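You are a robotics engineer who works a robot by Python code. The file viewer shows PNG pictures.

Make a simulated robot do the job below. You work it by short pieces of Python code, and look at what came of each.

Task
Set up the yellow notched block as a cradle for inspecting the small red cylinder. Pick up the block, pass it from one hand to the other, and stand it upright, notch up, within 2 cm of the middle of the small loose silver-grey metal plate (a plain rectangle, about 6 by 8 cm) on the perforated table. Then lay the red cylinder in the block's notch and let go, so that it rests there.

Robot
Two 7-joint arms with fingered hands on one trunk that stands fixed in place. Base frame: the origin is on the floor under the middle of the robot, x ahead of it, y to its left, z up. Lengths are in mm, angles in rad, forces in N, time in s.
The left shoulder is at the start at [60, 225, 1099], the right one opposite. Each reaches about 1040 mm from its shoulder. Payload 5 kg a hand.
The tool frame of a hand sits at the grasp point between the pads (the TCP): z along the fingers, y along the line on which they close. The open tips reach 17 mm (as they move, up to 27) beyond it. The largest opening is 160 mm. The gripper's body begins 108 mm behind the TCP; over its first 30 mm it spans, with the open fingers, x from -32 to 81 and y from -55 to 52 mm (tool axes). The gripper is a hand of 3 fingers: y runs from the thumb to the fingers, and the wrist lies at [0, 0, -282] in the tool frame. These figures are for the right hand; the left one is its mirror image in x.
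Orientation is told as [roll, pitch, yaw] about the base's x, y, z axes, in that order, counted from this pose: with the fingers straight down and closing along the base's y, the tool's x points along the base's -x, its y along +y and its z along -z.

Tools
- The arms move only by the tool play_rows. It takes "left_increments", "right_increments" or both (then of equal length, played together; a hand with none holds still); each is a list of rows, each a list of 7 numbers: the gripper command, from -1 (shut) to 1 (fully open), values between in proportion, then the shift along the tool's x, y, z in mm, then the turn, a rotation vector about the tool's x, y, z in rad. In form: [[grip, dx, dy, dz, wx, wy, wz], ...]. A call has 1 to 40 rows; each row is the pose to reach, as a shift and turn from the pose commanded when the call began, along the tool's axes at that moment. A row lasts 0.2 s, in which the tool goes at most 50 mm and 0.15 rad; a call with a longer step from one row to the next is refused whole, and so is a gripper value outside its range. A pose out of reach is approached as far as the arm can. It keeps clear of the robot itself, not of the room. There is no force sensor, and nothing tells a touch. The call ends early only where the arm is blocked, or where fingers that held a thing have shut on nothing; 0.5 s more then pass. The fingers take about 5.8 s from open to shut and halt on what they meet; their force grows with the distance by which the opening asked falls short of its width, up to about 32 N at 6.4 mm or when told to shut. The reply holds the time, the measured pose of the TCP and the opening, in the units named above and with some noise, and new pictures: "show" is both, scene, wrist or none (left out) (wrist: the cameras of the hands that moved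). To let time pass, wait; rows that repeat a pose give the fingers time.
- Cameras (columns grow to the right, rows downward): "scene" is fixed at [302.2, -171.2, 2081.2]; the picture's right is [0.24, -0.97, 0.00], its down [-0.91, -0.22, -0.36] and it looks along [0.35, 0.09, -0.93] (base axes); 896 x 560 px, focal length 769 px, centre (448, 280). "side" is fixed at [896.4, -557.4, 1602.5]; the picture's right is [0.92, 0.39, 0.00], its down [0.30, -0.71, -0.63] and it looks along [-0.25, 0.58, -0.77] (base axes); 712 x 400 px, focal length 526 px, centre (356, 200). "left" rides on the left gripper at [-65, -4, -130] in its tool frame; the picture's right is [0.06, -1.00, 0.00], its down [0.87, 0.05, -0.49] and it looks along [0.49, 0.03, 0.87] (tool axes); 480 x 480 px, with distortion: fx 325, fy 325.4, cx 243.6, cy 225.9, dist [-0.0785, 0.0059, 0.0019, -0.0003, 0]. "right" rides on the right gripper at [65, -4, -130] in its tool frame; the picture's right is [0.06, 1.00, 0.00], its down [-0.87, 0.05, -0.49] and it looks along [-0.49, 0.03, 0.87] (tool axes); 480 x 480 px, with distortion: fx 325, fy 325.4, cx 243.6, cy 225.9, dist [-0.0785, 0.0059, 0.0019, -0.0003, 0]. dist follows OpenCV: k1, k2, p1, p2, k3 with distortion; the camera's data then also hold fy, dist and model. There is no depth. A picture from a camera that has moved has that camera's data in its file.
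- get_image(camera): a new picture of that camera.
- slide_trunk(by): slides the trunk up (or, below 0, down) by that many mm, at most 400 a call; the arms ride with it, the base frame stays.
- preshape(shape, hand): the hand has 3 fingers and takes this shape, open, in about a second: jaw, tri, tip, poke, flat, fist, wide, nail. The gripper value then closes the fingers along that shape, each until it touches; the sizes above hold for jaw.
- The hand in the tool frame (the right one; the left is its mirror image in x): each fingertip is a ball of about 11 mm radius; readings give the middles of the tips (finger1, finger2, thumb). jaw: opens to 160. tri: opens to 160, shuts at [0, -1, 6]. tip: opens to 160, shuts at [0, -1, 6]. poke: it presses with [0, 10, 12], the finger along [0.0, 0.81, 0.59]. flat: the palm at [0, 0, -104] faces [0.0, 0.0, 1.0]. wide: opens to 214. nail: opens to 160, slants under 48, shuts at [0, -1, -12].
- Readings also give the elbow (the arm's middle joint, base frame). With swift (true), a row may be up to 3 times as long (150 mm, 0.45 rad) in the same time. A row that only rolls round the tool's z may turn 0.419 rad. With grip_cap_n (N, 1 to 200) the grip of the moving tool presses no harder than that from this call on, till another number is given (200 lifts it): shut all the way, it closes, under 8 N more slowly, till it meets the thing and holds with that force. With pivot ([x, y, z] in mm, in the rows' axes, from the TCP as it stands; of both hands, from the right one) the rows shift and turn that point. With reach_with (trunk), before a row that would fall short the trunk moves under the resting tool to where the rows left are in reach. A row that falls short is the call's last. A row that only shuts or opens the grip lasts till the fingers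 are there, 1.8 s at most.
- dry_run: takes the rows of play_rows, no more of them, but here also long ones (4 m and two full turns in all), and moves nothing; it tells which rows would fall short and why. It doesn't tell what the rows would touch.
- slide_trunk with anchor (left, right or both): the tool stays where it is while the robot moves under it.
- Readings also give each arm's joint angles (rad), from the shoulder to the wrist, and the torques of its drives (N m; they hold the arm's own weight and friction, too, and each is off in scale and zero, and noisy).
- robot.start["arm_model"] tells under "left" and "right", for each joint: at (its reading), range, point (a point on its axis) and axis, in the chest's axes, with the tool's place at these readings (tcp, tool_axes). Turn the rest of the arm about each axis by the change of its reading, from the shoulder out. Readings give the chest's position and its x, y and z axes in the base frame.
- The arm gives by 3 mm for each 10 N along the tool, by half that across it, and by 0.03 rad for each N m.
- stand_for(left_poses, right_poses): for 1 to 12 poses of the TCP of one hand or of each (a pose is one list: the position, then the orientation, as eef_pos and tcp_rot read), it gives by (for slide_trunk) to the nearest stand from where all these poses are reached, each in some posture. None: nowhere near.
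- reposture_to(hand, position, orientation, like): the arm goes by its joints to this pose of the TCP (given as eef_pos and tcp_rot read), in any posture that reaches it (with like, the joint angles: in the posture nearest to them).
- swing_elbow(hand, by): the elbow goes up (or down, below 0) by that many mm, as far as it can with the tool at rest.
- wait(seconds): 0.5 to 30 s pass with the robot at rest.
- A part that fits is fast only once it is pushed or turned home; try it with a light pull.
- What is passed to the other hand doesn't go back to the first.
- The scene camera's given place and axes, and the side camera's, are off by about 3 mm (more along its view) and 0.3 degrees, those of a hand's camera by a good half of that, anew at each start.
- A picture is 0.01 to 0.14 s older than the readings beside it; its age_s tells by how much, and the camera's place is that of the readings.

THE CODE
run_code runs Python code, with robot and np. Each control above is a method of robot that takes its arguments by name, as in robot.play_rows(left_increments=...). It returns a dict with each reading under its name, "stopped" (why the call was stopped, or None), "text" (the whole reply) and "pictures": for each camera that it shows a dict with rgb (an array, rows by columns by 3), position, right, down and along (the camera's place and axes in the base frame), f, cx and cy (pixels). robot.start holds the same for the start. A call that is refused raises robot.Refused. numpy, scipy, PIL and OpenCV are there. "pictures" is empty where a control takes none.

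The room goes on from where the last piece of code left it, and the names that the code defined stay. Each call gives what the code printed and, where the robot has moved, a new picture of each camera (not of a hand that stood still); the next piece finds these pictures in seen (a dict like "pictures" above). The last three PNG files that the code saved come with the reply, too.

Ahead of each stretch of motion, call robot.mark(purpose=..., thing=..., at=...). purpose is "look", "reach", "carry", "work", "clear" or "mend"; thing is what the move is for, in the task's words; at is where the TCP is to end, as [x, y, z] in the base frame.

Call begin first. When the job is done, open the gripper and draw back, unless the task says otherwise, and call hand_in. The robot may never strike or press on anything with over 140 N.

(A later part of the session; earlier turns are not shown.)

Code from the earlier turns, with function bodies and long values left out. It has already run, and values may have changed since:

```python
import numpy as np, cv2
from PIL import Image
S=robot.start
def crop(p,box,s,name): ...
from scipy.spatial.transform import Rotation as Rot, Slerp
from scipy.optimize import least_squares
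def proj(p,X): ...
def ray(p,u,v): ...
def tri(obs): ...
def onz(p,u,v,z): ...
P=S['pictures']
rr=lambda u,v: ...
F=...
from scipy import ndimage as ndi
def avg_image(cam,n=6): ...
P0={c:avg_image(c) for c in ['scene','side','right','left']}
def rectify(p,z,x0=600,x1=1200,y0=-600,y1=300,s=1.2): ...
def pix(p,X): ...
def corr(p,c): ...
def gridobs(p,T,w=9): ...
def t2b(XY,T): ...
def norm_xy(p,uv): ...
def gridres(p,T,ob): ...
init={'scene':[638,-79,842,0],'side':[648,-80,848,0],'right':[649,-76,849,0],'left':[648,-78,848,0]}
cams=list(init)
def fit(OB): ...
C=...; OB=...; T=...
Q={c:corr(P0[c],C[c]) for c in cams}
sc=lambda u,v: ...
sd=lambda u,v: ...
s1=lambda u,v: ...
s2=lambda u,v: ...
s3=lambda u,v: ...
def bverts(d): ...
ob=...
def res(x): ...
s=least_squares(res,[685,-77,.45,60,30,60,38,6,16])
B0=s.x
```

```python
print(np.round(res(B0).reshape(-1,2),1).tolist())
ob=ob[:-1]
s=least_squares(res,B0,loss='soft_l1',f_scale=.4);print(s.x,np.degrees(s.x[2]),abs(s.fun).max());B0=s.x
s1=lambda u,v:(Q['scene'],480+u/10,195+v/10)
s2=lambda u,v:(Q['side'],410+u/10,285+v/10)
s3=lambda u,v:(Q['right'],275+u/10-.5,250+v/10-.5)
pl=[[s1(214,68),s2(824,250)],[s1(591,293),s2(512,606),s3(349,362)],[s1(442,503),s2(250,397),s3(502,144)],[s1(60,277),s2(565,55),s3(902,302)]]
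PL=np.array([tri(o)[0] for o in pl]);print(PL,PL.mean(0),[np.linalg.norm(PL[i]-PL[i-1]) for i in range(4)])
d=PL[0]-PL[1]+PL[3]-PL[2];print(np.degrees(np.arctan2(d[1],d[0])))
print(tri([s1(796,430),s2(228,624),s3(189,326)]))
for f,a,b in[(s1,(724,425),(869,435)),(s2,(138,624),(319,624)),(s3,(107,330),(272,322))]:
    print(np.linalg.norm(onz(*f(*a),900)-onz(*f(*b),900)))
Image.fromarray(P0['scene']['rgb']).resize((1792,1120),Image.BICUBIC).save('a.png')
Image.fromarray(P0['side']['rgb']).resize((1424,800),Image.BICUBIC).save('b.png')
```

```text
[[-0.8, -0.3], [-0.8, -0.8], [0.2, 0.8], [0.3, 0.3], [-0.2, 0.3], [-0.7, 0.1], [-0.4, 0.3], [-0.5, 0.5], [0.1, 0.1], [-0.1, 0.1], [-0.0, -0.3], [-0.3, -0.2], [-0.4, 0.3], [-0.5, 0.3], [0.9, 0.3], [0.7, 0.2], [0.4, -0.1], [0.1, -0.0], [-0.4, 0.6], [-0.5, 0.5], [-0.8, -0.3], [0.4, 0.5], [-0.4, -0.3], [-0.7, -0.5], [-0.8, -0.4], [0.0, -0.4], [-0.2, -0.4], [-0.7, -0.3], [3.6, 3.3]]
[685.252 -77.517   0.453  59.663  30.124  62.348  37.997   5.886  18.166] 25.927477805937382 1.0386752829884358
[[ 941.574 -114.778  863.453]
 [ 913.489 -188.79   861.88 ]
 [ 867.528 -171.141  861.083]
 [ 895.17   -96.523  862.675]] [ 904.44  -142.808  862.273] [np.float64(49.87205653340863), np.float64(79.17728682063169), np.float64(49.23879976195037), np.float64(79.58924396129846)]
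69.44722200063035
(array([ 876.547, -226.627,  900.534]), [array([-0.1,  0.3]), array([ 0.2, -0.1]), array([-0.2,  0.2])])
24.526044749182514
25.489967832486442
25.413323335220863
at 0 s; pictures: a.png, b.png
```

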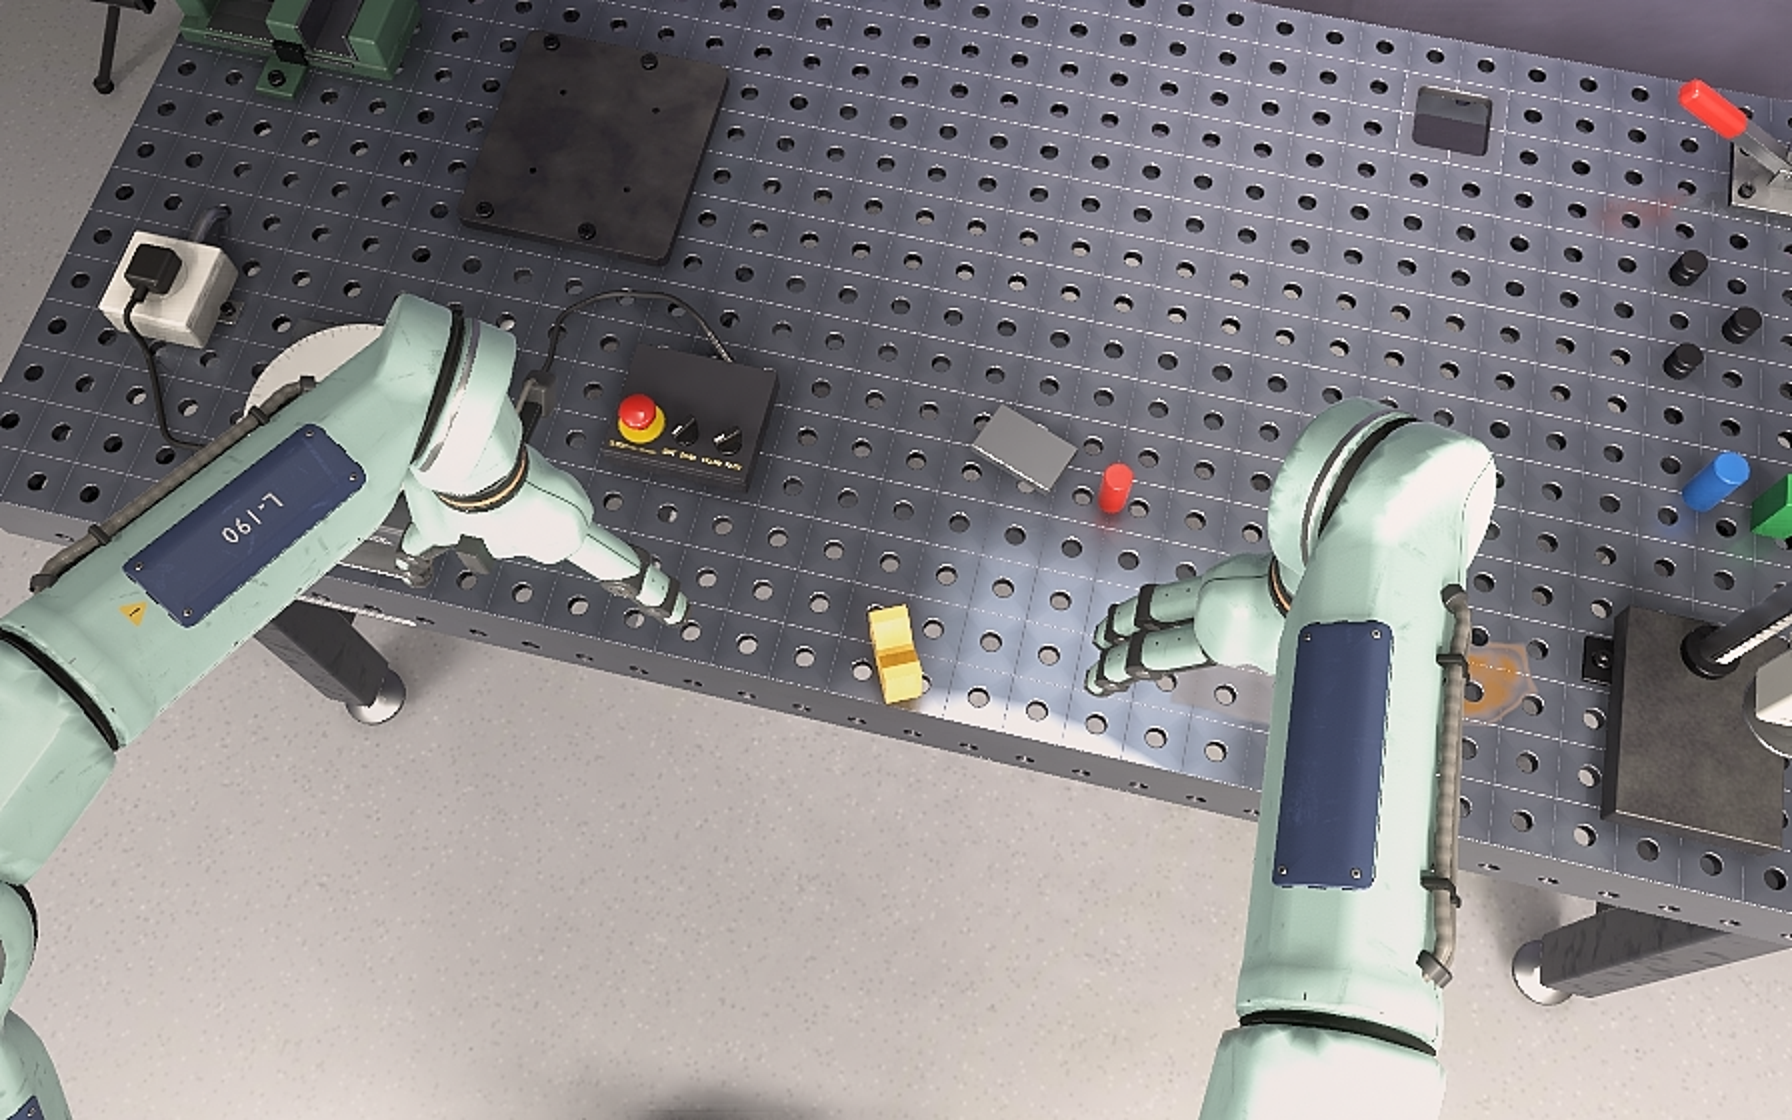

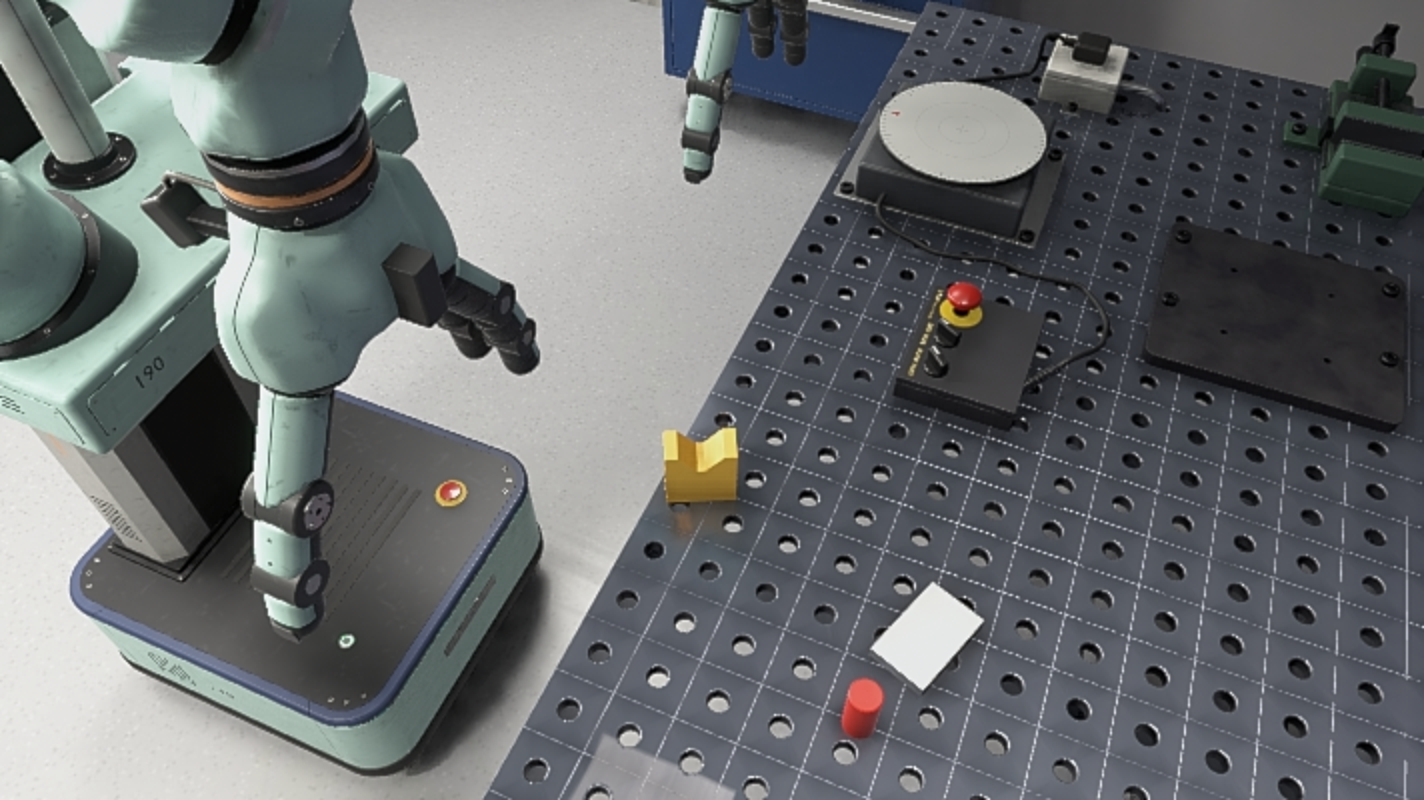

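```python
R0=np.diag([-1.,1,-1])
def rpy2R(r): return Rot.from_euler('xyz',r).as_matrix()@R0
def R2rpy(R): return Rot.from_matrix(R@R0.T).as_euler('xyz')
def pose(r,h): return np.array(r[h+'_eef_pos'],float),rpy2R(r[h+'_tcp_rot'])
def overlay(p,box,s,name,lines=(),pts=()):
    im=Image.fromarray(p['rgb']).crop(box); im=np.array(im.resize((im.width*s,im.height*s),Image.BICUBIC))
    f=lambda X:((pix(p,X)+.5-box[:2])*s)
    for L,col in lines: cv2.polylines(im,[np.round(f(L)).astype(np.int32)],False,col,1,cv2.LINE_AA)
    for X,t in pts:
        u=tuple(int(a) for a in np.round(f(X)[0])); cv2.circle(im,u,3,(255,0,0),-1); cv2.putText(im,t,(u[0]+4,u[1]-4),0,.45,(255,0,255),1,cv2.LINE_AA)
    Image.fromarray(im).save(name)
pr,Rr=pose(S,'right');pl_,Rl=pose(S,'left')
loc=[(0,0,0),(65,-4,-130),(81,0,-108),(-32,0,-108),(0,-55,-108),(0,52,-108),(0,0,-167),(0,0,-282),(0,-92,5),(15,91,6),(-15,91,6),(0,-92,-25),(-15,91,-25)]
overlay(Q['side'],(40,0,290,330),4,'a.png',pts=[(pr+Rr@np.array(l),str(l)) for l in loc])
overlay(Q['scene'],(520,180,780,400),4,'b.png',pts=[(pr+Rr@np.array(l),str(l)) for l in loc])
overlay(Q['scene'],(130,130,370,340),5,'c.png',pts=[(pl_+Rl@(np.array(l)*[-1,1,1]),str(l)) for l in loc])
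```

```text
at 0 s; pictures: a.png, b.png, c.png
```

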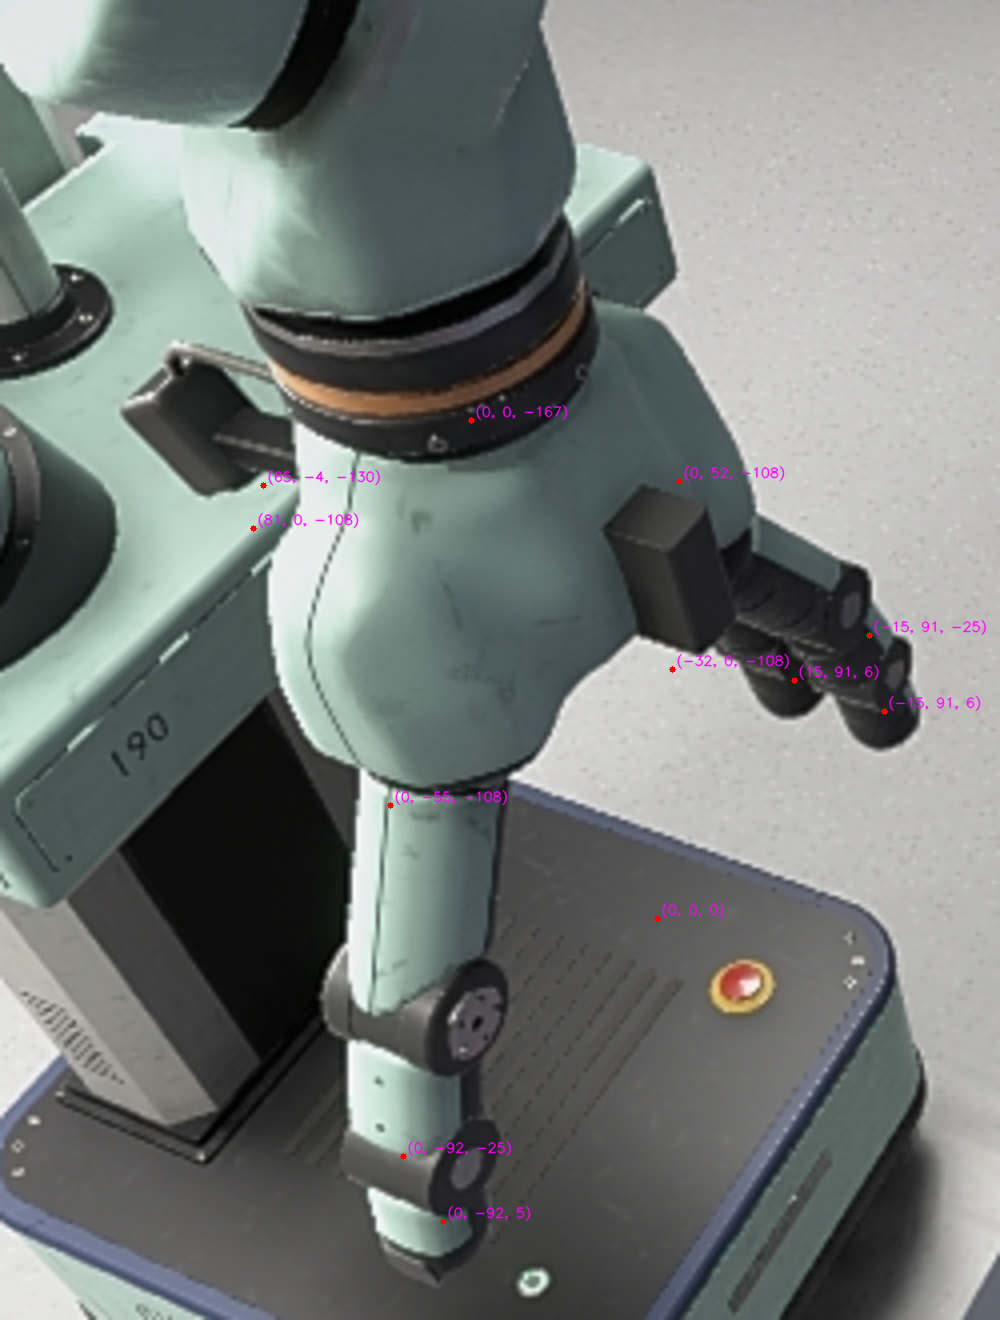

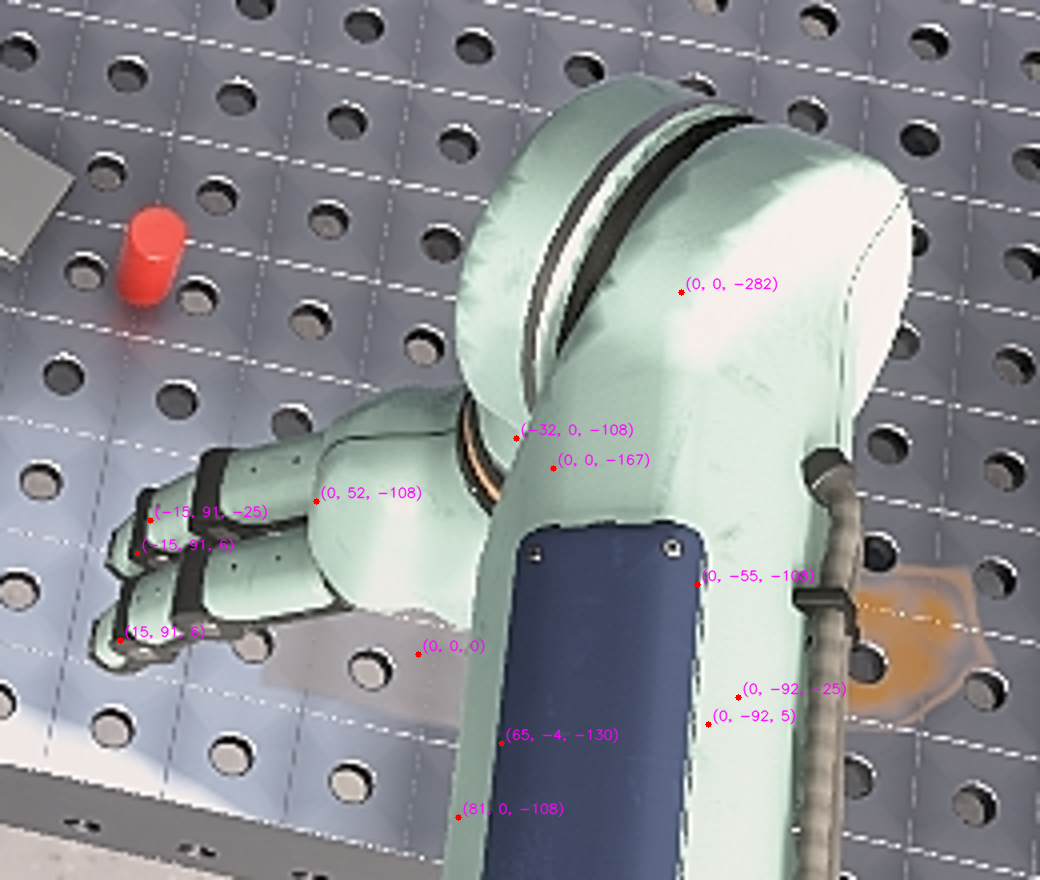

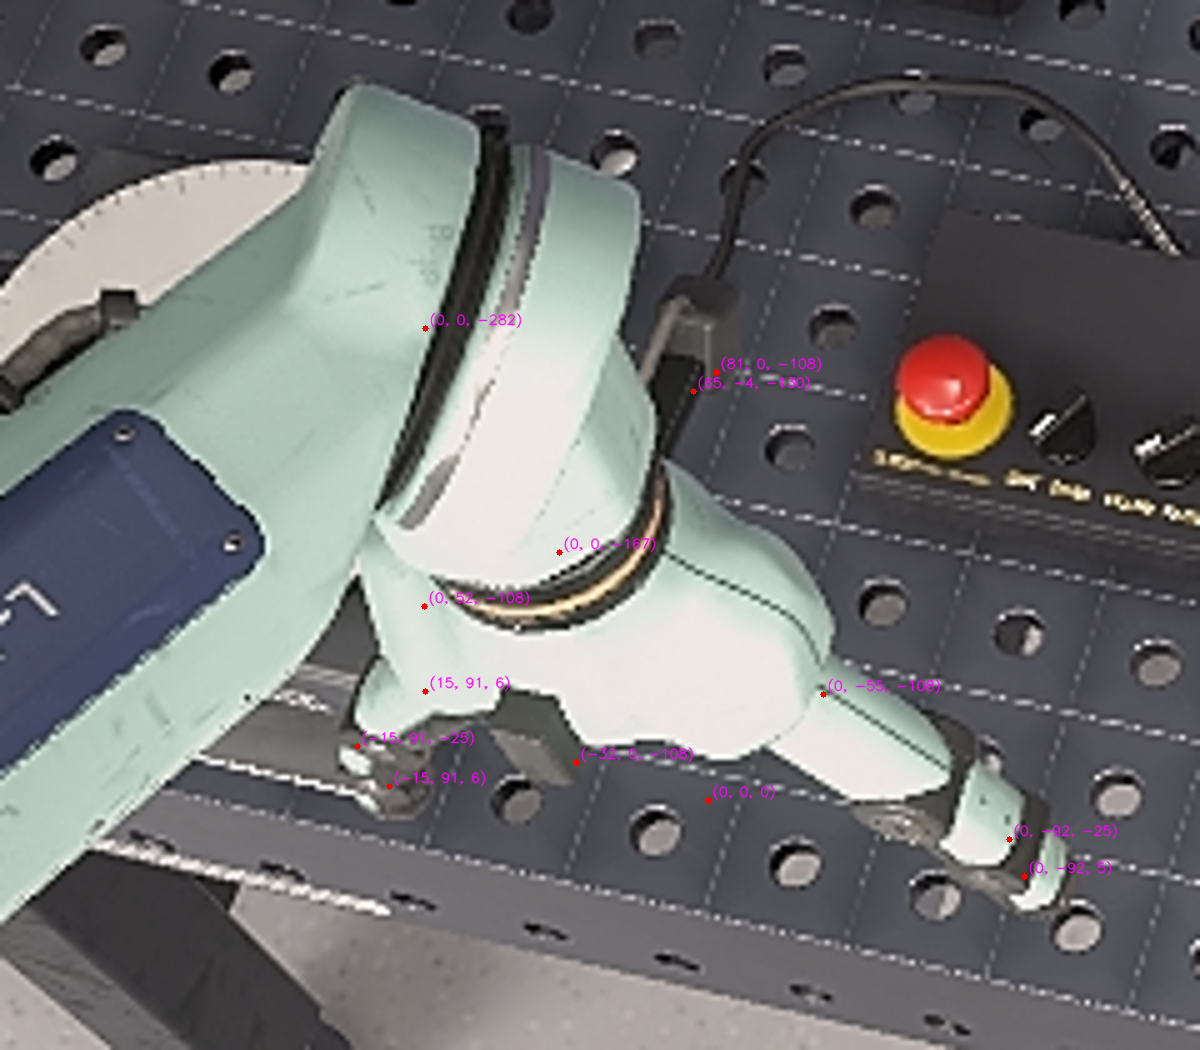

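```python
AM=S['arm_model']; rad=np.radians
def fk(h,q,cz=1098.9):
    m=AM[h];R=np.eye(3);t=np.zeros(3);pts=[]
    for i in range(7):
        p=np.array(m['point'][i]);a=np.array(m['axis'][i]);a=a/np.linalg.norm(a)
        pts.append(R@p+t)
        Ri=cv2.Rodrigues(a*(q[i]-m['at'][i]))[0]; t=t+R@(p-Ri@p);R=R@Ri
    o=np.array([0,0,cz]);return R@np.array(m['tcp'])+t+o,R@R0,np.array(pts)+o
def ik(h,p,R,q0,cz=1098.9):
    m=AM[h];lo,hi=np.array(m['range']).T
    def res(q):
        a,b,_=fk(h,q,cz);return np.r_[a-p,300*Rot.from_matrix(b@R.T).as_rotvec(),(q-q0)*np.array([4,4,4,4,2,2,2]),(q[2])*1.]
    s=least_squares(res,np.clip(q0,lo+1e-3,hi-1e-3),bounds=(lo,hi));return s.x,np.linalg.norm(s.fun[:6])
def mkR(z,y):
    z=np.array(z,float);z/=np.linalg.norm(z);y=np.array(y,float);y=y-z*(y@z);y/=np.linalg.norm(y);return np.c_[np.cross(y,z),y,z]
def hv(d): return np.array([np.cos(rad(d)),np.sin(rad(d)),0])
UP=np.array([0,0,1.])
def zdir(yaw,pitch): return hv(yaw)*np.cos(rad(pitch))-UP*np.sin(rad(pitch))
def interp(A,B,s):
    return A[0]+(B[0]-A[0])*s, A[1]@Rot.from_rotvec(Rot.from_matrix(A[1].T@B[1]).as_rotvec()*s).as_matrix()
def follow(h,ws,q,cz=1098.9,n=8):
    q=np.array(q);A=fk(h,q,cz)[:2]
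    for name,B in ws:
        em=0;mn=9
        for s in np.linspace(0,1,n+1)[1:]:
            q,e=ik(h,*interp(A,B,s),q,cz);em=max(em,e);mn=min(mn,abs(q[5]))
        pts=fk(h,q,cz)[2]
        print(name,np.round(q,2),'err %.1f minq6 %.2f'%(em,mn),'elbow',pts[3].round(),'wrist',pts[5].round());A=B
def rel(A,B,g):
    return [float(g),*map(float,A[1].T@(B[0]-A[0])),*map(float,Rot.from_matrix(A[1].T@B[1]).as_rotvec())]
V=lambda *a:np.array(a,float)
wr=[('pre',(V(685,-77.5,970),mkR(-UP,hv(-64)))),('grip',(V(685,-77.5,888),mkR(-UP,hv(-64)))),('ho',(V(700,-60,1020),mkR(-UP,hv(-50)))),('up',(V(700,-60,1090),mkR(-UP,hv(-50)))),
('away',(V(740,-300,1080),mkR(zdir(0,80),hv(-120)))),
('cpre',(V(860,-226.6,950),mkR(zdir(0,68),hv(180)))),('cgrip',(V(872,-226.6,907),mkR(zdir(0,68),hv(180)))),('clift',(V(850,-226.6,980),mkR(zdir(0,68),hv(180)))),
('cmid',(V(860,-180,1000),mkR(zdir(-25,45),hv(65)))),('cplace',(V(875,-132,930),mkR(zdir(-20.6,22),UP)))]
wl=[('pre',(V(640,10,1040),mkR(zdir(-50,18),hv(40)))),('ho',(V(700,-60,1020),mkR(zdir(-50,18),hv(40)))),('above',(V(895,-139,960),mkR(zdir(-20.6,18),hv(69.4)))),('place',(V(895,-139,900),mkR(zdir(-20.6,18),hv(69.4))))]
for cz in (1098.9,):
    follow('right',wr,S['right_joint angles'],cz);follow('left',wl,S['left_joint angles'],cz)
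print(robot.dry_run(right_increments=[rel(pose(S,'right'),B,1) for _,B in wr[:7]])['text'])
print(robot.dry_run(left_increments=[rel(pose(S,'left'),B,1) for _,B in wl])['text'])
```

```text
pre [-0.39  0.86 -0.17  1.24 -0.62  1.37  1.11] err 0.0 minq6 1.37 elbow [ 367. -194. 1359.] wrist [ 685.  -77. 1252.]
grip [-0.33  0.94 -0.13  1.31 -0.6   1.17  1.21] err 0.0 minq6 1.17 elbow [ 390. -195. 1329.] wrist [ 685.  -77. 1170.]
ho [-0.37  0.88 -0.07  1.06 -0.75  1.58  0.82] err 0.0 minq6 1.22 elbow [ 373. -190. 1351.] wrist [ 700.  -60. 1302.]
up [-0.39  0.87 -0.05  0.89 -0.86  1.82  0.69] err 0.0 minq6 1.61 elbow [ 368. -186. 1357.] wrist [ 700.  -60. 1372.]
away [-0.12  0.66 -0.17  1.09 -0.67  1.44  1.7 ] err 0.0 minq6 1.44 elbow [ 336. -301. 1383.] wrist [ 691. -300. 1357.]
cpre [-0.14  0.97 -0.2   0.98 -0.5   0.98  3.  ] err 0.0 minq6 0.98 elbow [ 410. -252. 1297.] wrist [ 754. -227. 1211.]
cgrip [-0.12  1.05 -0.21  0.93 -0.47  0.93  3.  ] err 0.0 minq6 0.93 elbow [ 426. -248. 1268.] wrist [ 766. -227. 1168.]
clift [-0.16  0.91 -0.19  1.01 -0.53  1.01  3.  ] err 0.0 minq6 0.94 elbow [ 398. -255. 1317.] wrist [ 744. -227. 1241.]
cmid [-0.67  1.01 -0.77  1.34  2.81 -0.48  2.75] err 42.3 minq6 0.39 elbow [ 356. -104. 1346.] wrist [ 679.  -96. 1199.]
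cplace [-0.3   1.01 -0.43  1.77  2.86  1.01  3.  ] err 133.5 minq6 0.02 elbow [ 408. -202. 1303.] wrist [ 589. -194.  997.]
pre [ 0.42  0.58  0.56  2.22 -0.69 -0.58  1.56] err 0.2 minq6 0.11 elbow [ 295.  411. 1369.] wrist [ 468.  215. 1127.]
ho [ 0.18  0.75  0.44  2.   -0.58 -0.55  1.51] err 0.0 minq6 0.55 elbow [ 357.  352. 1341.] wrist [ 528.  145. 1107.]
above [-0.26  1.19  0.21  1.32  0.5  -0.65  0.95] err 0.0 minq6 0.58 elbow [ 432.  164. 1242.] wrist [ 644.  -45. 1047.]
place [-0.26  1.29  0.16  1.28  0.41 -0.7   1.1 ] err 0.0 minq6 0.66 elbow [ 441.  149. 1206.] wrist [644. -45. 987.]
right hand would fall short: row 5, 6 (row 5: joint 7 at its end (1 is at the shoulder); short by 61.0 mm and 1.274 rad; another posture of the arm reaches the last pose; with reach_with the robot looks for a place from which the rows are in reach)
right fingertips at the last pose, as now bent (base frame): [[791.0, -242.0, 867.0], [791.0, -212.0, 867.0], [959.0, -227.0, 937.0]]
every row is in reach
left fingertips at the last pose, as now bent (base frame): [[937.0, -58.0, 913.0], [928.0, -55.0, 885.0], [867.0, -227.0, 899.0]]
at 0 s; pictures: scene, side
```

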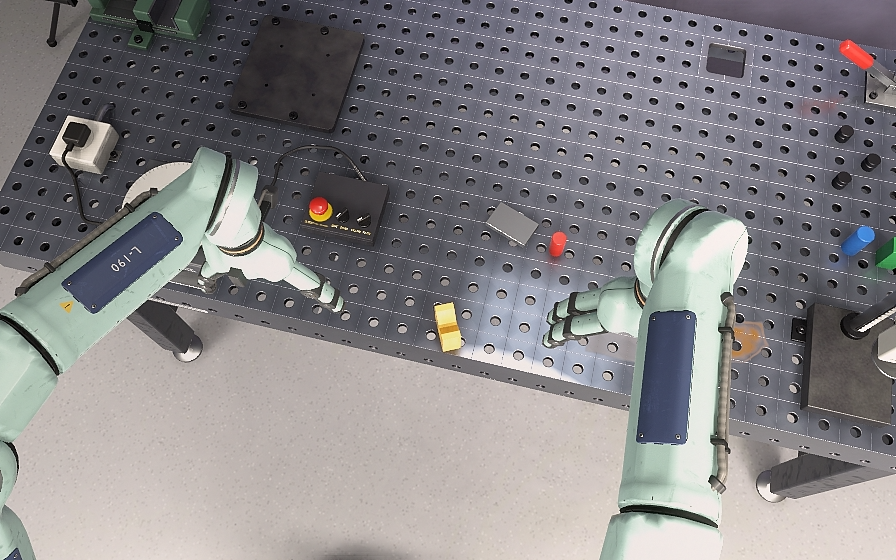

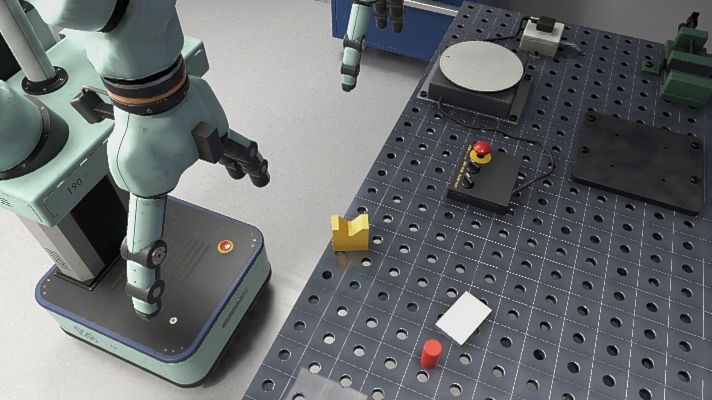

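```python
def dry(h,ws,A=None):
    A=A or CMD[h]
    r=robot.dry_run(**{h+'_increments':[rel(A,B,GR[h]) for B in ws]});return r
CMD={'right':(V(625.9,-318.7,1162.0),R0.copy()),'left':(V(620.7,161.0,1075.5),R0.copy())};GR={'right':1.,'left':1.}
def roll(B,a): return B[0],B[1]@Rot.from_rotvec([0,0,a]).as_matrix()
W=[B for _,B in wr]
r=dry('right',W[:4]);print(r.keys());print({k:v for k,v in r.items() if k not in('pictures','text')})
print(dry('right',W[:4]+[roll(W[3],1.5),roll(W[3],3)])['text'])
for az in (15,25,35):
    Rg=mkR(zdir(az,71),hv(180+az)); pg=V(876.5,-226.6,895)-Rg[:,2]*12
    w2=wr[:4]+[('away',(V(740,-300,1080),mkR(zdir(az,80),hv(-110)))),('cpre',(pg-Rg[:,2]*50,Rg)),('cgrip',(pg,Rg)),('clift',(pg+V(-20,0,70),Rg)),
    ('cmid',(V(860,-180,1000),mkR(zdir(0,45),hv(-90)))),('cplace',(V(875,-132,930),mkR(zdir(-20.6,19),UP)))]
    print(az);follow('right',w2,S['right_joint angles'])
    print(dry('right',[B for _,B in w2])['text'])
```

```text
dict_keys(['stopped', 'text', 'every row is in reach', 'right fingertips at the last pose, as now bent (base frame)', 'pictures'])
{'stopped': None, 'every row is in reach': '', 'right fingertips at the last pose, as now bent (base frame)': [[770.0, -119.0, 1083.0], [747.0, -139.0, 1083.0], [641.0, 10.0, 1085.0]]}
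right hand would fall short: row 5, 6 (row 5: joint 7 at its end (1 is at the shoulder); short by 0.0 mm and 0.942 rad; another posture of the arm reaches the last pose; with reach_with the robot looks for a place from which the rows are in reach)
right fingertips at the last pose, as now bent (base frame): [[623.0, -11.0, 1083.0], [643.0, 11.0, 1083.0], [769.0, -121.0, 1085.0]]
15
pre [-0.39  0.86 -0.17  1.24 -0.62  1.37  1.11] err 0.0 minq6 1.37 elbow [ 367. -194. 1359.] wrist [ 685.  -77. 1252.]
grip [-0.33  0.94 -0.13  1.31 -0.6   1.17  1.21] err 0.0 minq6 1.17 elbow [ 390. -195. 1329.] wrist [ 685.  -77. 1170.]
ho [-0.37  0.88 -0.07  1.06 -0.75  1.58  0.82] err 0.0 minq6 1.22 elbow [ 373. -190. 1351.] wrist [ 700.  -60. 1302.]
up [-0.39  0.87 -0.05  0.89 -0.86  1.82  0.69] err 0.0 minq6 1.61 elbow [ 368. -186. 1357.] wrist [ 700.  -60. 1372.]
away [-0.09  0.67 -0.16  1.07 -0.63  1.46  1.49] err 0.0 minq6 1.46 elbow [ 338. -306. 1380.] wrist [ 693. -313. 1357.]
cpre [-0.08  1.   -0.15  0.86 -0.47  1.14  2.6 ] err 0.0 minq6 1.14 elbow [ 418. -268. 1280.] wrist [ 768. -256. 1220.]
cgrip [-0.04  1.1  -0.1   0.78 -0.49  1.11  2.62] err 0.0 minq6 1.11 elbow [ 435. -266. 1241.] wrist [ 784. -251. 1173.]
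clift [-0.06  0.97 -0.07  0.86 -0.56  1.18  2.62] err 0.0 minq6 1.12 elbow [ 412. -273. 1289.] wrist [ 764. -251. 1243.]
cmid [-0.19  0.76 -0.1   1.48 -1.24  0.36  2.49] err 0.0 minq6 0.36 elbow [ 359. -265. 1367.] wrist [ 661. -180. 1199.]
cplace [-0.4   1.11 -0.21  1.52 -2.5   1.04  2.24] err 0.0 minq6 0.42 elbow [ 410. -145. 1283.] wrist [ 626.  -38. 1022.]
right hand would fall short: row 5, 6, 7, 8, 9 (row 5: joint 7 at its end (1 is at the shoulder); short by 66.0 mm and 1.414 rad; another posture of the arm reaches the last pose; with reach_with the robot looks for a place from which the rows are in reach)
right fingertips at the last pose, as now bent (base frame): [[914.0, -131.0, 1013.0], [904.0, -159.0, 1013.0], [852.0, -123.0, 841.0]]
25
pre [-0.39  0.86 -0.17  1.24 -0.62  1.37  1.11] err 0.0 minq6 1.37 elbow [ 367. -194. 1359.] wrist [ 685.  -77. 1252.]
grip [-0.33  0.94 -0.13  1.31 -0.6   1.17  1.21] err 0.0 minq6 1.17 elbow [ 390. -195. 1329.] wrist [ 685.  -77. 1170.]
ho [-0.37  0.88 -0.07  1.06 -0.75  1.58  0.82] err 0.0 minq6 1.22 elbow [ 373. -190. 1351.] wrist [ 700.  -60. 1302.]
up [-0.39  0.87 -0.05  0.89 -0.86  1.82  0.69] err 0.0 minq6 1.61 elbow [ 368. -186. 1357.] wrist [ 700.  -60. 1372.]
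away [-0.08  0.68 -0.16  1.05 -0.61  1.49  1.46] err 0.0 minq6 1.49 elbow [ 341. -309. 1376.] wrist [ 696. -321. 1357.]
cpre [-0.04  1.02 -0.13  0.79 -0.43  1.21  2.35] err 0.0 minq6 1.21 elbow [ 423. -276. 1268.] wrist [ 775. -274. 1220.]
cgrip [-0.01  1.12 -0.09  0.71 -0.45  1.18  2.37] err 0.0 minq6 1.18 elbow [ 439. -272. 1229.] wrist [ 790. -267. 1173.]
clift [-0.04  0.99 -0.07  0.8  -0.51  1.24  2.38] err 0.0 minq6 1.18 elbow [ 416. -279. 1280.] wrist [ 770. -267. 1243.]
cmid [-0.2   0.76 -0.12  1.48 -1.21  0.35  2.48] err 0.0 minq6 0.35 elbow [ 359. -262. 1368.] wrist [ 661. -180. 1199.]
cplace [-0.41  1.11 -0.23  1.52 -2.49  1.03  2.26] err 0.0 minq6 0.41 elbow [ 409. -142. 1284.] wrist [ 626.  -38. 1022.]
right hand would fall short: row 5, 6, 7, 8, 9 (row 5: joint 7 at its end (1 is at the shoulder); short by 65.0 mm and 1.396 rad; another posture of the arm reaches the last pose; with reach_with the robot looks for a place from which the rows are in reach)
right fingertips at the last pose, as now bent (base frame): [[914.0, -131.0, 1013.0], [904.0, -159.0, 1013.0], [852.0, -123.0, 841.0]]
35
pre [-0.39  0.86 -0.17  1.24 -0.62  1.37  1.11] err 0.0 minq6 1.37 elbow [ 367. -194. 1359.] wrist [ 685.  -77. 1252.]
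grip [-0.33  0.94 -0.13  1.31 -0.6   1.17  1.21] err 0.0 minq6 1.17 elbow [ 390. -195. 1329.] wrist [ 685.  -77. 1170.]
ho [-0.37  0.88 -0.07  1.06 -0.75  1.58  0.82] err 0.0 minq6 1.22 elbow [ 373. -190. 1351.] wrist [ 700.  -60. 1302.]
up [-0.39  0.87 -0.05  0.89 -0.86  1.82  0.69] err 0.0 minq6 1.61 elbow [ 368. -186. 1357.] wrist [ 700.  -60. 1372.]
away [-0.07  0.69 -0.16  1.02 -0.59  1.53  1.42] err 0.0 minq6 1.53 elbow [ 345. -311. 1371.] wrist [ 700. -328. 1357.]
cpre [-0.01  1.07 -0.12  0.68 -0.41  1.32  2.09] err 0.0 minq6 1.32 elbow [ 431. -280. 1248.] wrist [ 785. -291. 1220.]
cgrip [ 0.01  1.17 -0.08  0.6  -0.43  1.29  2.11] err 0.0 minq6 1.29 elbow [ 445. -275. 1210.] wrist [ 798. -281. 1173.]
clift [-0.01  1.03 -0.06  0.71 -0.48  1.33  2.13] err 0.0 minq6 1.29 elbow [ 423. -282. 1265.] wrist [ 778. -281. 1243.]
cmid [-0.21  0.76 -0.14  1.48 -1.19  0.34  2.47] err 0.0 minq6 0.34 elbow [ 358. -260. 1368.] wrist [ 661. -180. 1199.]
cplace [-0.42  1.11 -0.24  1.52 -2.48  1.02  2.27] err 0.0 minq6 0.40 elbow [ 408. -139. 1284.] wrist [ 626.  -38. 1022.]
right hand would fall short: row 5, 6, 7, 8, 9 (row 5: joint 7 at its end (1 is at the shoulder); short by 65.0 mm and 1.396 rad; another posture of the arm reaches the last pose; with reach_with the robot looks for a place from which the rows are in reach)
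right fingertips at the last pose, as now bent (base frame): [[914.0, -131.0, 1013.0], [904.0, -159.0, 1013.0], [852.0, -123.0, 841.0]]
at 0 s; pictures: scene, side
```

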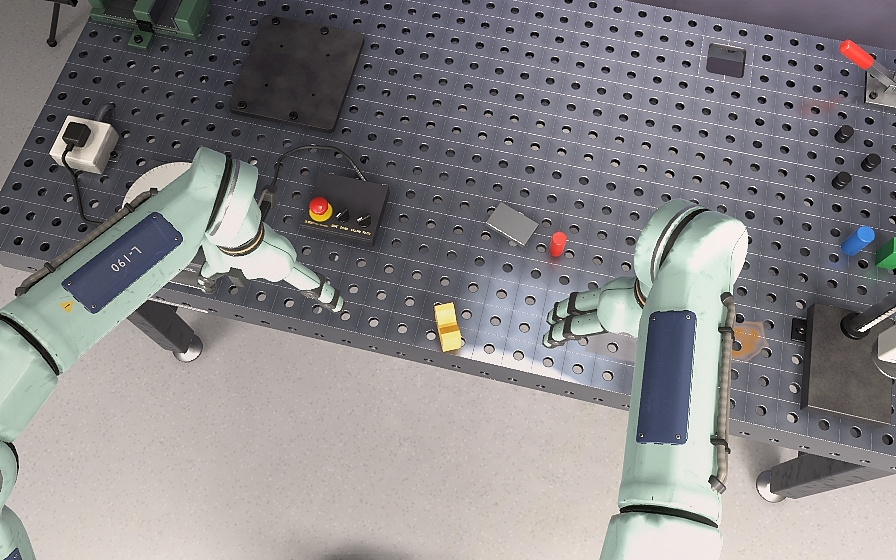

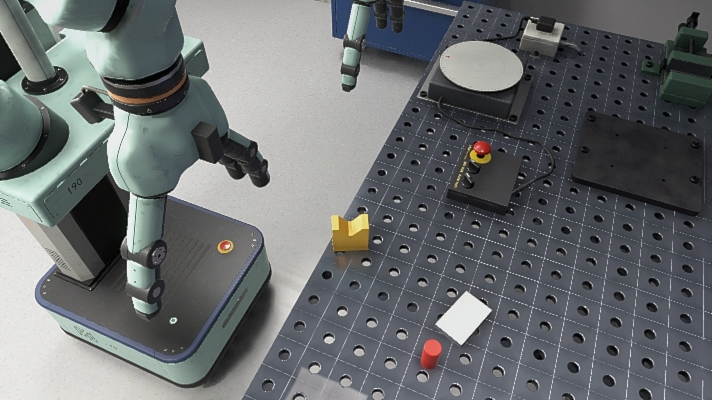

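```python
def rows_of(A,Bs,gs):
    out=[];prev=np.zeros(3)
    for B,g in zip(Bs,gs):
        r=rel(A,B,g);w=np.array(r[4:]);n=np.linalg.norm(w)
        if n>1e-6:
            c=[w/n*(n+2*np.pi*k) for k in(-1,0,1)];w=min(c,key=lambda v:np.linalg.norm(v-prev))
        prev=w;out.append(r[:4]+[float(x) for x in w])
    return out
def dry(h,ws):
    return robot.dry_run(**{h+'_increments':rows_of(CMD[h],ws,[GR[h]]*len(ws))})['text'].split('\n')[0]
def dense(A,ws,n=3):
    o=[]
    for B in ws:
        o+=[interp(A,B,s) for s in np.linspace(0,1,n+1)[1:]];A=B
    return o
for az in (15,25):
    Rg=mkR(zdir(az,71),hv(180+az)); pg=V(876.5,-226.6,895)-Rg[:,2]*12
    w2=wr[:4]+[('away',(V(740,-300,1080),mkR(zdir(az,80),hv(-110)))),('cpre',(pg-Rg[:,2]*50,Rg)),('cgrip',(pg,Rg)),('clift',(pg+V(-20,0,70),Rg)),
    ('cmid',(V(860,-180,1000),mkR(zdir(-8,45),hv(-98)))),('cplace',(V(875,-132,930),mkR(zdir(-20.6,19),UP)))]
    W=[B for _,B in w2]
    print(az,dry('right',dense(CMD['right'],W)))
    print('  j7 at grip',dry('right',dense(CMD['right'],W[:7]+[roll(W[6],1.5)]) [:-3]+[roll(W[6],1.5)]))
    print('  j7 at place',dry('right',dense(CMD['right'],W)+[roll(W[-1],1.)]))
W=[B for _,B in wl]
for k in (1,2,4):
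  for a in (2.5,-2.5):
    print('left',k,a,dry('left',dense(CMD['left'],W[:k],6)+[roll(W[k-1],a*s) for s in (.2,.4,.6,.8,1)]))
```

```text
15 every row is in reach
  j7 at grip right hand would fall short: row 22 (row 22: joint 7 at its end (1 is at the shoulder); short by 0.0 mm and 0.367 rad; another posture of the arm reaches the last pose; with reach_with the robot looks for a place from which the rows are in reach)
  j7 at place every row is in reach
25 every row is in reach
  j7 at grip right hand would fall short: row 22 (row 22: joint 7 at its end (1 is at the shoulder); short by 0.0 mm and 0.122 rad; another posture of the arm reaches the last pose; with reach_with the robot looks for a place from which the rows are in reach)
  j7 at place every row is in reach
left 1 2.5 every row is in reach
left 1 -2.5 every row is in reach
left 2 2.5 every row is in reach
left 2 -2.5 every row is in reach
left 4 2.5 every row is in reach
left 4 -2.5 every row is in reach
at 0 s; pictures: scene, side
```

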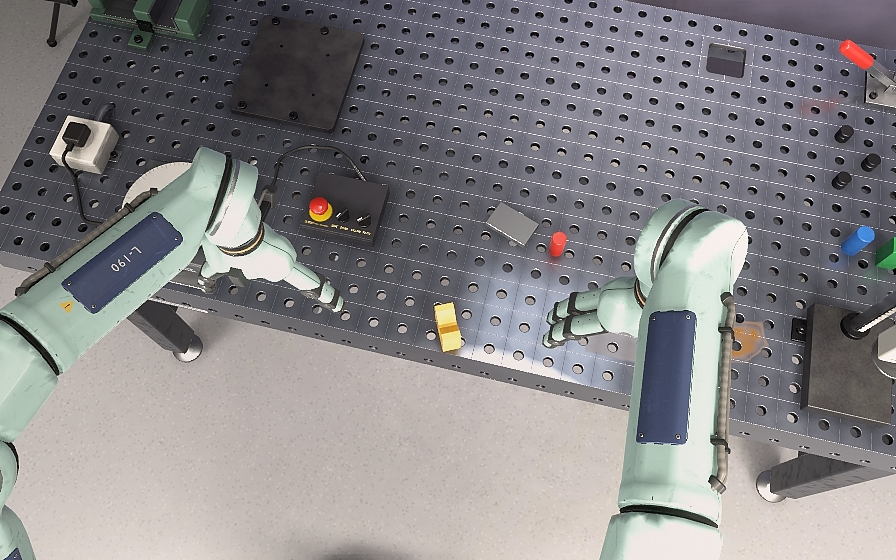

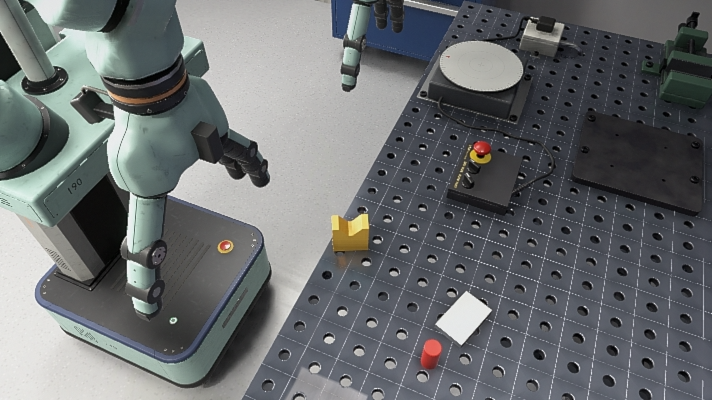

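```python
G=lambda w:w/80-1
def ease(n,a=.25):
    t=(np.arange(n)+.5)/n;v=np.minimum(1,np.minimum(t,1-t)/a);return np.cumsum(v)/v.sum()
def bez(ps,s):
    ps=list(ps)
    while len(ps)>1: ps=[interp(ps[i],ps[i+1],s) for i in range(len(ps)-1)]
    return ps[0]
def curve(h,ps,n): return [bez([CMD[h]]+ps,s) for s in ease(n)]
def ramp(h,w,n,i0=0,i1=None):
    i1=i1 or n;return [GR[h]+(G(w)-GR[h])*float(np.clip((i+1-i0)/(i1-i0),0,1)) for i in range(n)]
def steps(h,Bs):
    L=[CMD[h]]+Bs;return max(np.linalg.norm(a[0]-b[0]) for a,b in zip(L,L[1:])),max(Rot.from_matrix(a[1].T@b[1]).magnitude() for a,b in zip(L,L[1:]))
def play(plan,**kw):
    global last
    r=robot.play_rows(**{h+'_increments':rows_of(CMD[h],Bs,gs) for h,(Bs,gs) in plan.items()},**kw);last=r
    print('stopped:',r['stopped'],'t',r['time_s'])
    for h,(Bs,gs) in plan.items():
        CMD[h]=Bs[-1];GR[h]=gs[-1];p,R=pose(r,h)
        print(h,p,'err',p-CMD[h][0],Rot.from_matrix(R@CMD[h][1].T).as_rotvec(),'gap',r[h+'_finger_gap'],r[h+'_fingertips'],'\n  q',r[h+'_joint angles'],'tq',r[h+'_joint torques'],'elbow',r[h+'_elbow'])
    extra=[k for k in r if k not in S];print('chest',r['chest position'],{k:r[k] for k in extra})
    return r
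Rg=mkR(-UP,hv(np.degrees(B0[2])-90))
pre=(V(B0[0],B0[1],965),Rg)
Bs=curve('right',[(V(665,-160,1120),interp(CMD['right'],pre,.42)[1]),(V(B0[0],B0[1],1060),interp(CMD['right'],pre,.82)[1]),pre],28)
print(steps('right',Bs),dry('right',Bs))
robot.mark(purpose='reach',thing='yellow notched block',at=[float(B0[0]),float(B0[1]),890])
r=play({'right':(Bs,ramp('right',60,28))})
```

```text
(np.float64(20.312530216306616), 0.15561546109947724) every row is in reach
Traceback (most recent call last):
  File "code12", line 27, in <module>
    r=play({'right':(Bs,ramp('right',60,28))})
  File "code12", line 15, in play
    r=robot.play_rows(**{h+'_increments':rows_of(CMD[h],Bs,gs) for h,(Bs,gs) in plan.items()},**kw);last=r
Refused: row 8 steps farther than a row can; nothing moved
at 0 s; pictures: scene, side
```

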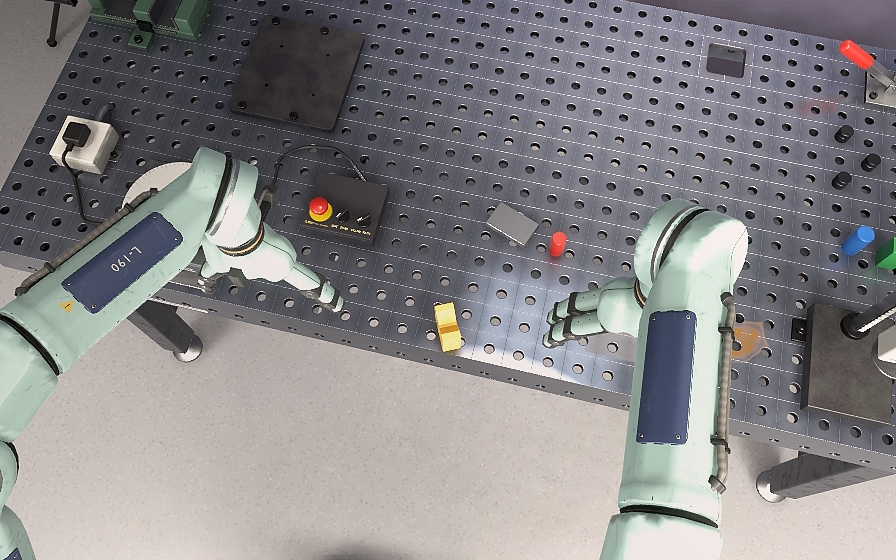

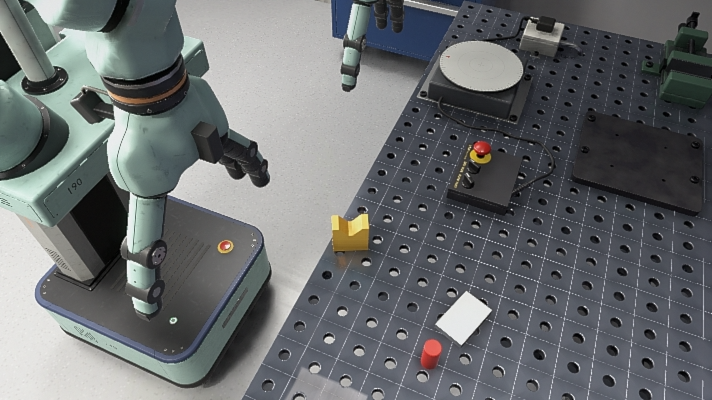

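```python
Bs=curve('right',[(V(665,-160,1120),interp(CMD['right'],pre,.38)[1]),(V(B0[0],B0[1],1060),interp(CMD['right'],pre,.78)[1]),pre],28)
print(steps('right',Bs))
r=play({'right':(Bs,ramp('right',60,28))})
```

```text
(np.float64(20.312530216306616), 0.146103094735178)
stopped: None t 6.0
right [686.3 -78.1 964.8] err [ 1.048 -0.583 -0.2  ] [-0.002  0.     0.003] gap 60.0 [[14.6, 39.9, 6.1], [-15.1, 39.8, 6.0], [-0.4, -41.9, 4.7]] 
  q [-0.59, 0.923, -0.557, 1.244, -0.278, 1.34, 0.906] tq [-6.52, -31.99, -2.14, -8.14, 0.03, -0.01, 0.16] elbow [352.1, -138.1, 1362.0]
chest [0.5, -1.4, 1098.9] {"right joints allow a turn about the tool's z of": [3.491, -4.363]}
at 6 s; pictures: scene, right, side
```

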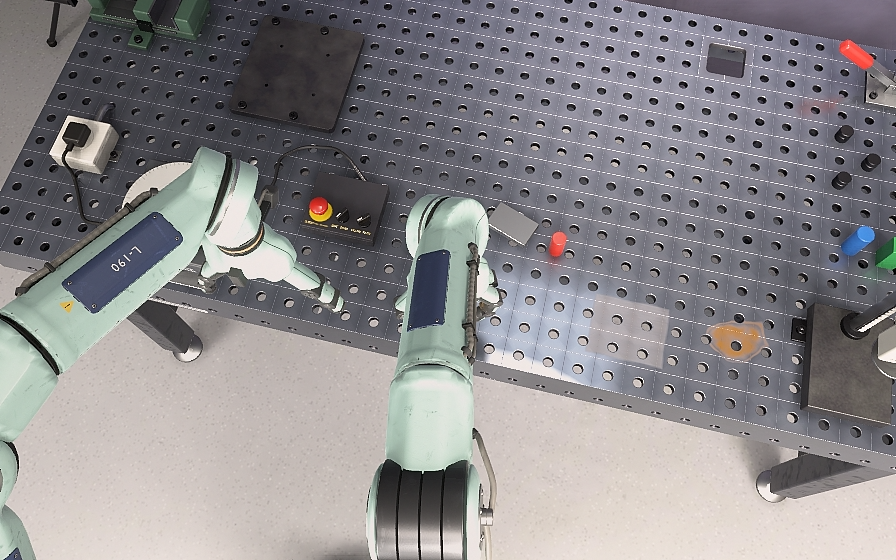

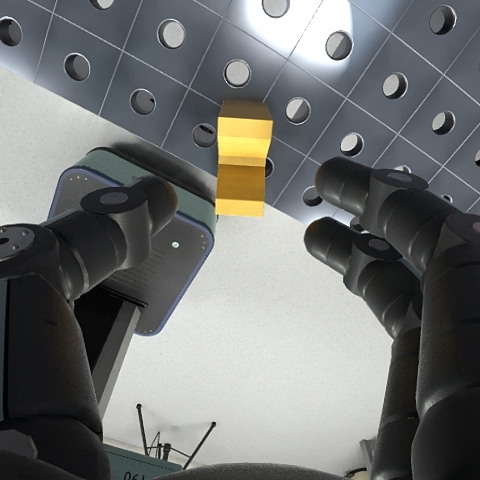

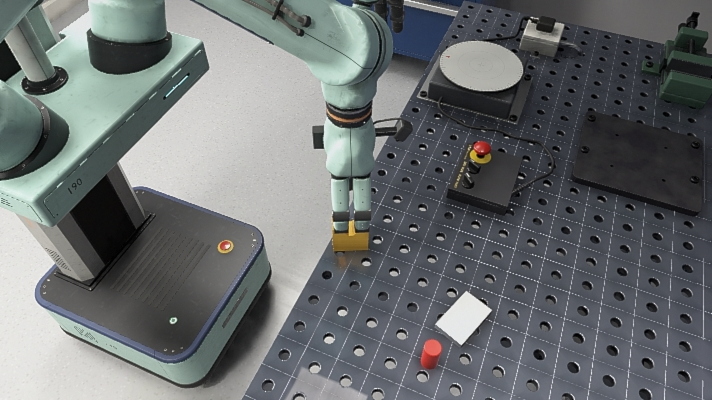

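```python
BD=V(60,30,62,38,6,18)
def blines(Bp,col=(255,0,0)):
    Vv=bverts(BD)@Bp[1].T+Bp[0]
    return [(Vv[[0,1,2,3,4,5,6,7,0]],col),(Vv[[8,9,10,11,12,13,14,15,8]],col)]+[(Vv[[i,i+8]],col) for i in range(8)]
BP=(V(B0[0],B0[1],T[2]),Rot.from_euler('z',B0[2]).as_matrix())
raw1=avg_image('right');w=corr(raw1,C['right'])
p,R=pose(r,'right')
tips=[(p+R@np.array(t),'') for t in r['right_fingertips']]
overlay(w,(60,60,440,320),3,'a.png',blines(BP),tips)
crop(w,(190,85,300,230),7,'c.png')
sd_=corr(avg_image('side',2),C['side'])
overlay(sd_,(300,140,420,270),7,'b.png',blines(BP),tips)
def onx(w,A,u,v,x):
    o,d=ray(w,u,v);o=A[1].T@(o-A[0]);d=A[1].T@d;return o+d*(x-o[0])/d[0]
for uv,x in [((114,198),12),((2,241),13),((398,179),27),((373,243),-3)]: print(onx(w,(p,R),*uv,x))
```

```text
[ 12.    -48.466 -22.77 ]
[ 13.    -69.212 -55.796]
[ 27.     51.649 -25.877]
[ -3.     52.55  -20.031]
at 6 s; pictures: a.png, c.png, b.png
```

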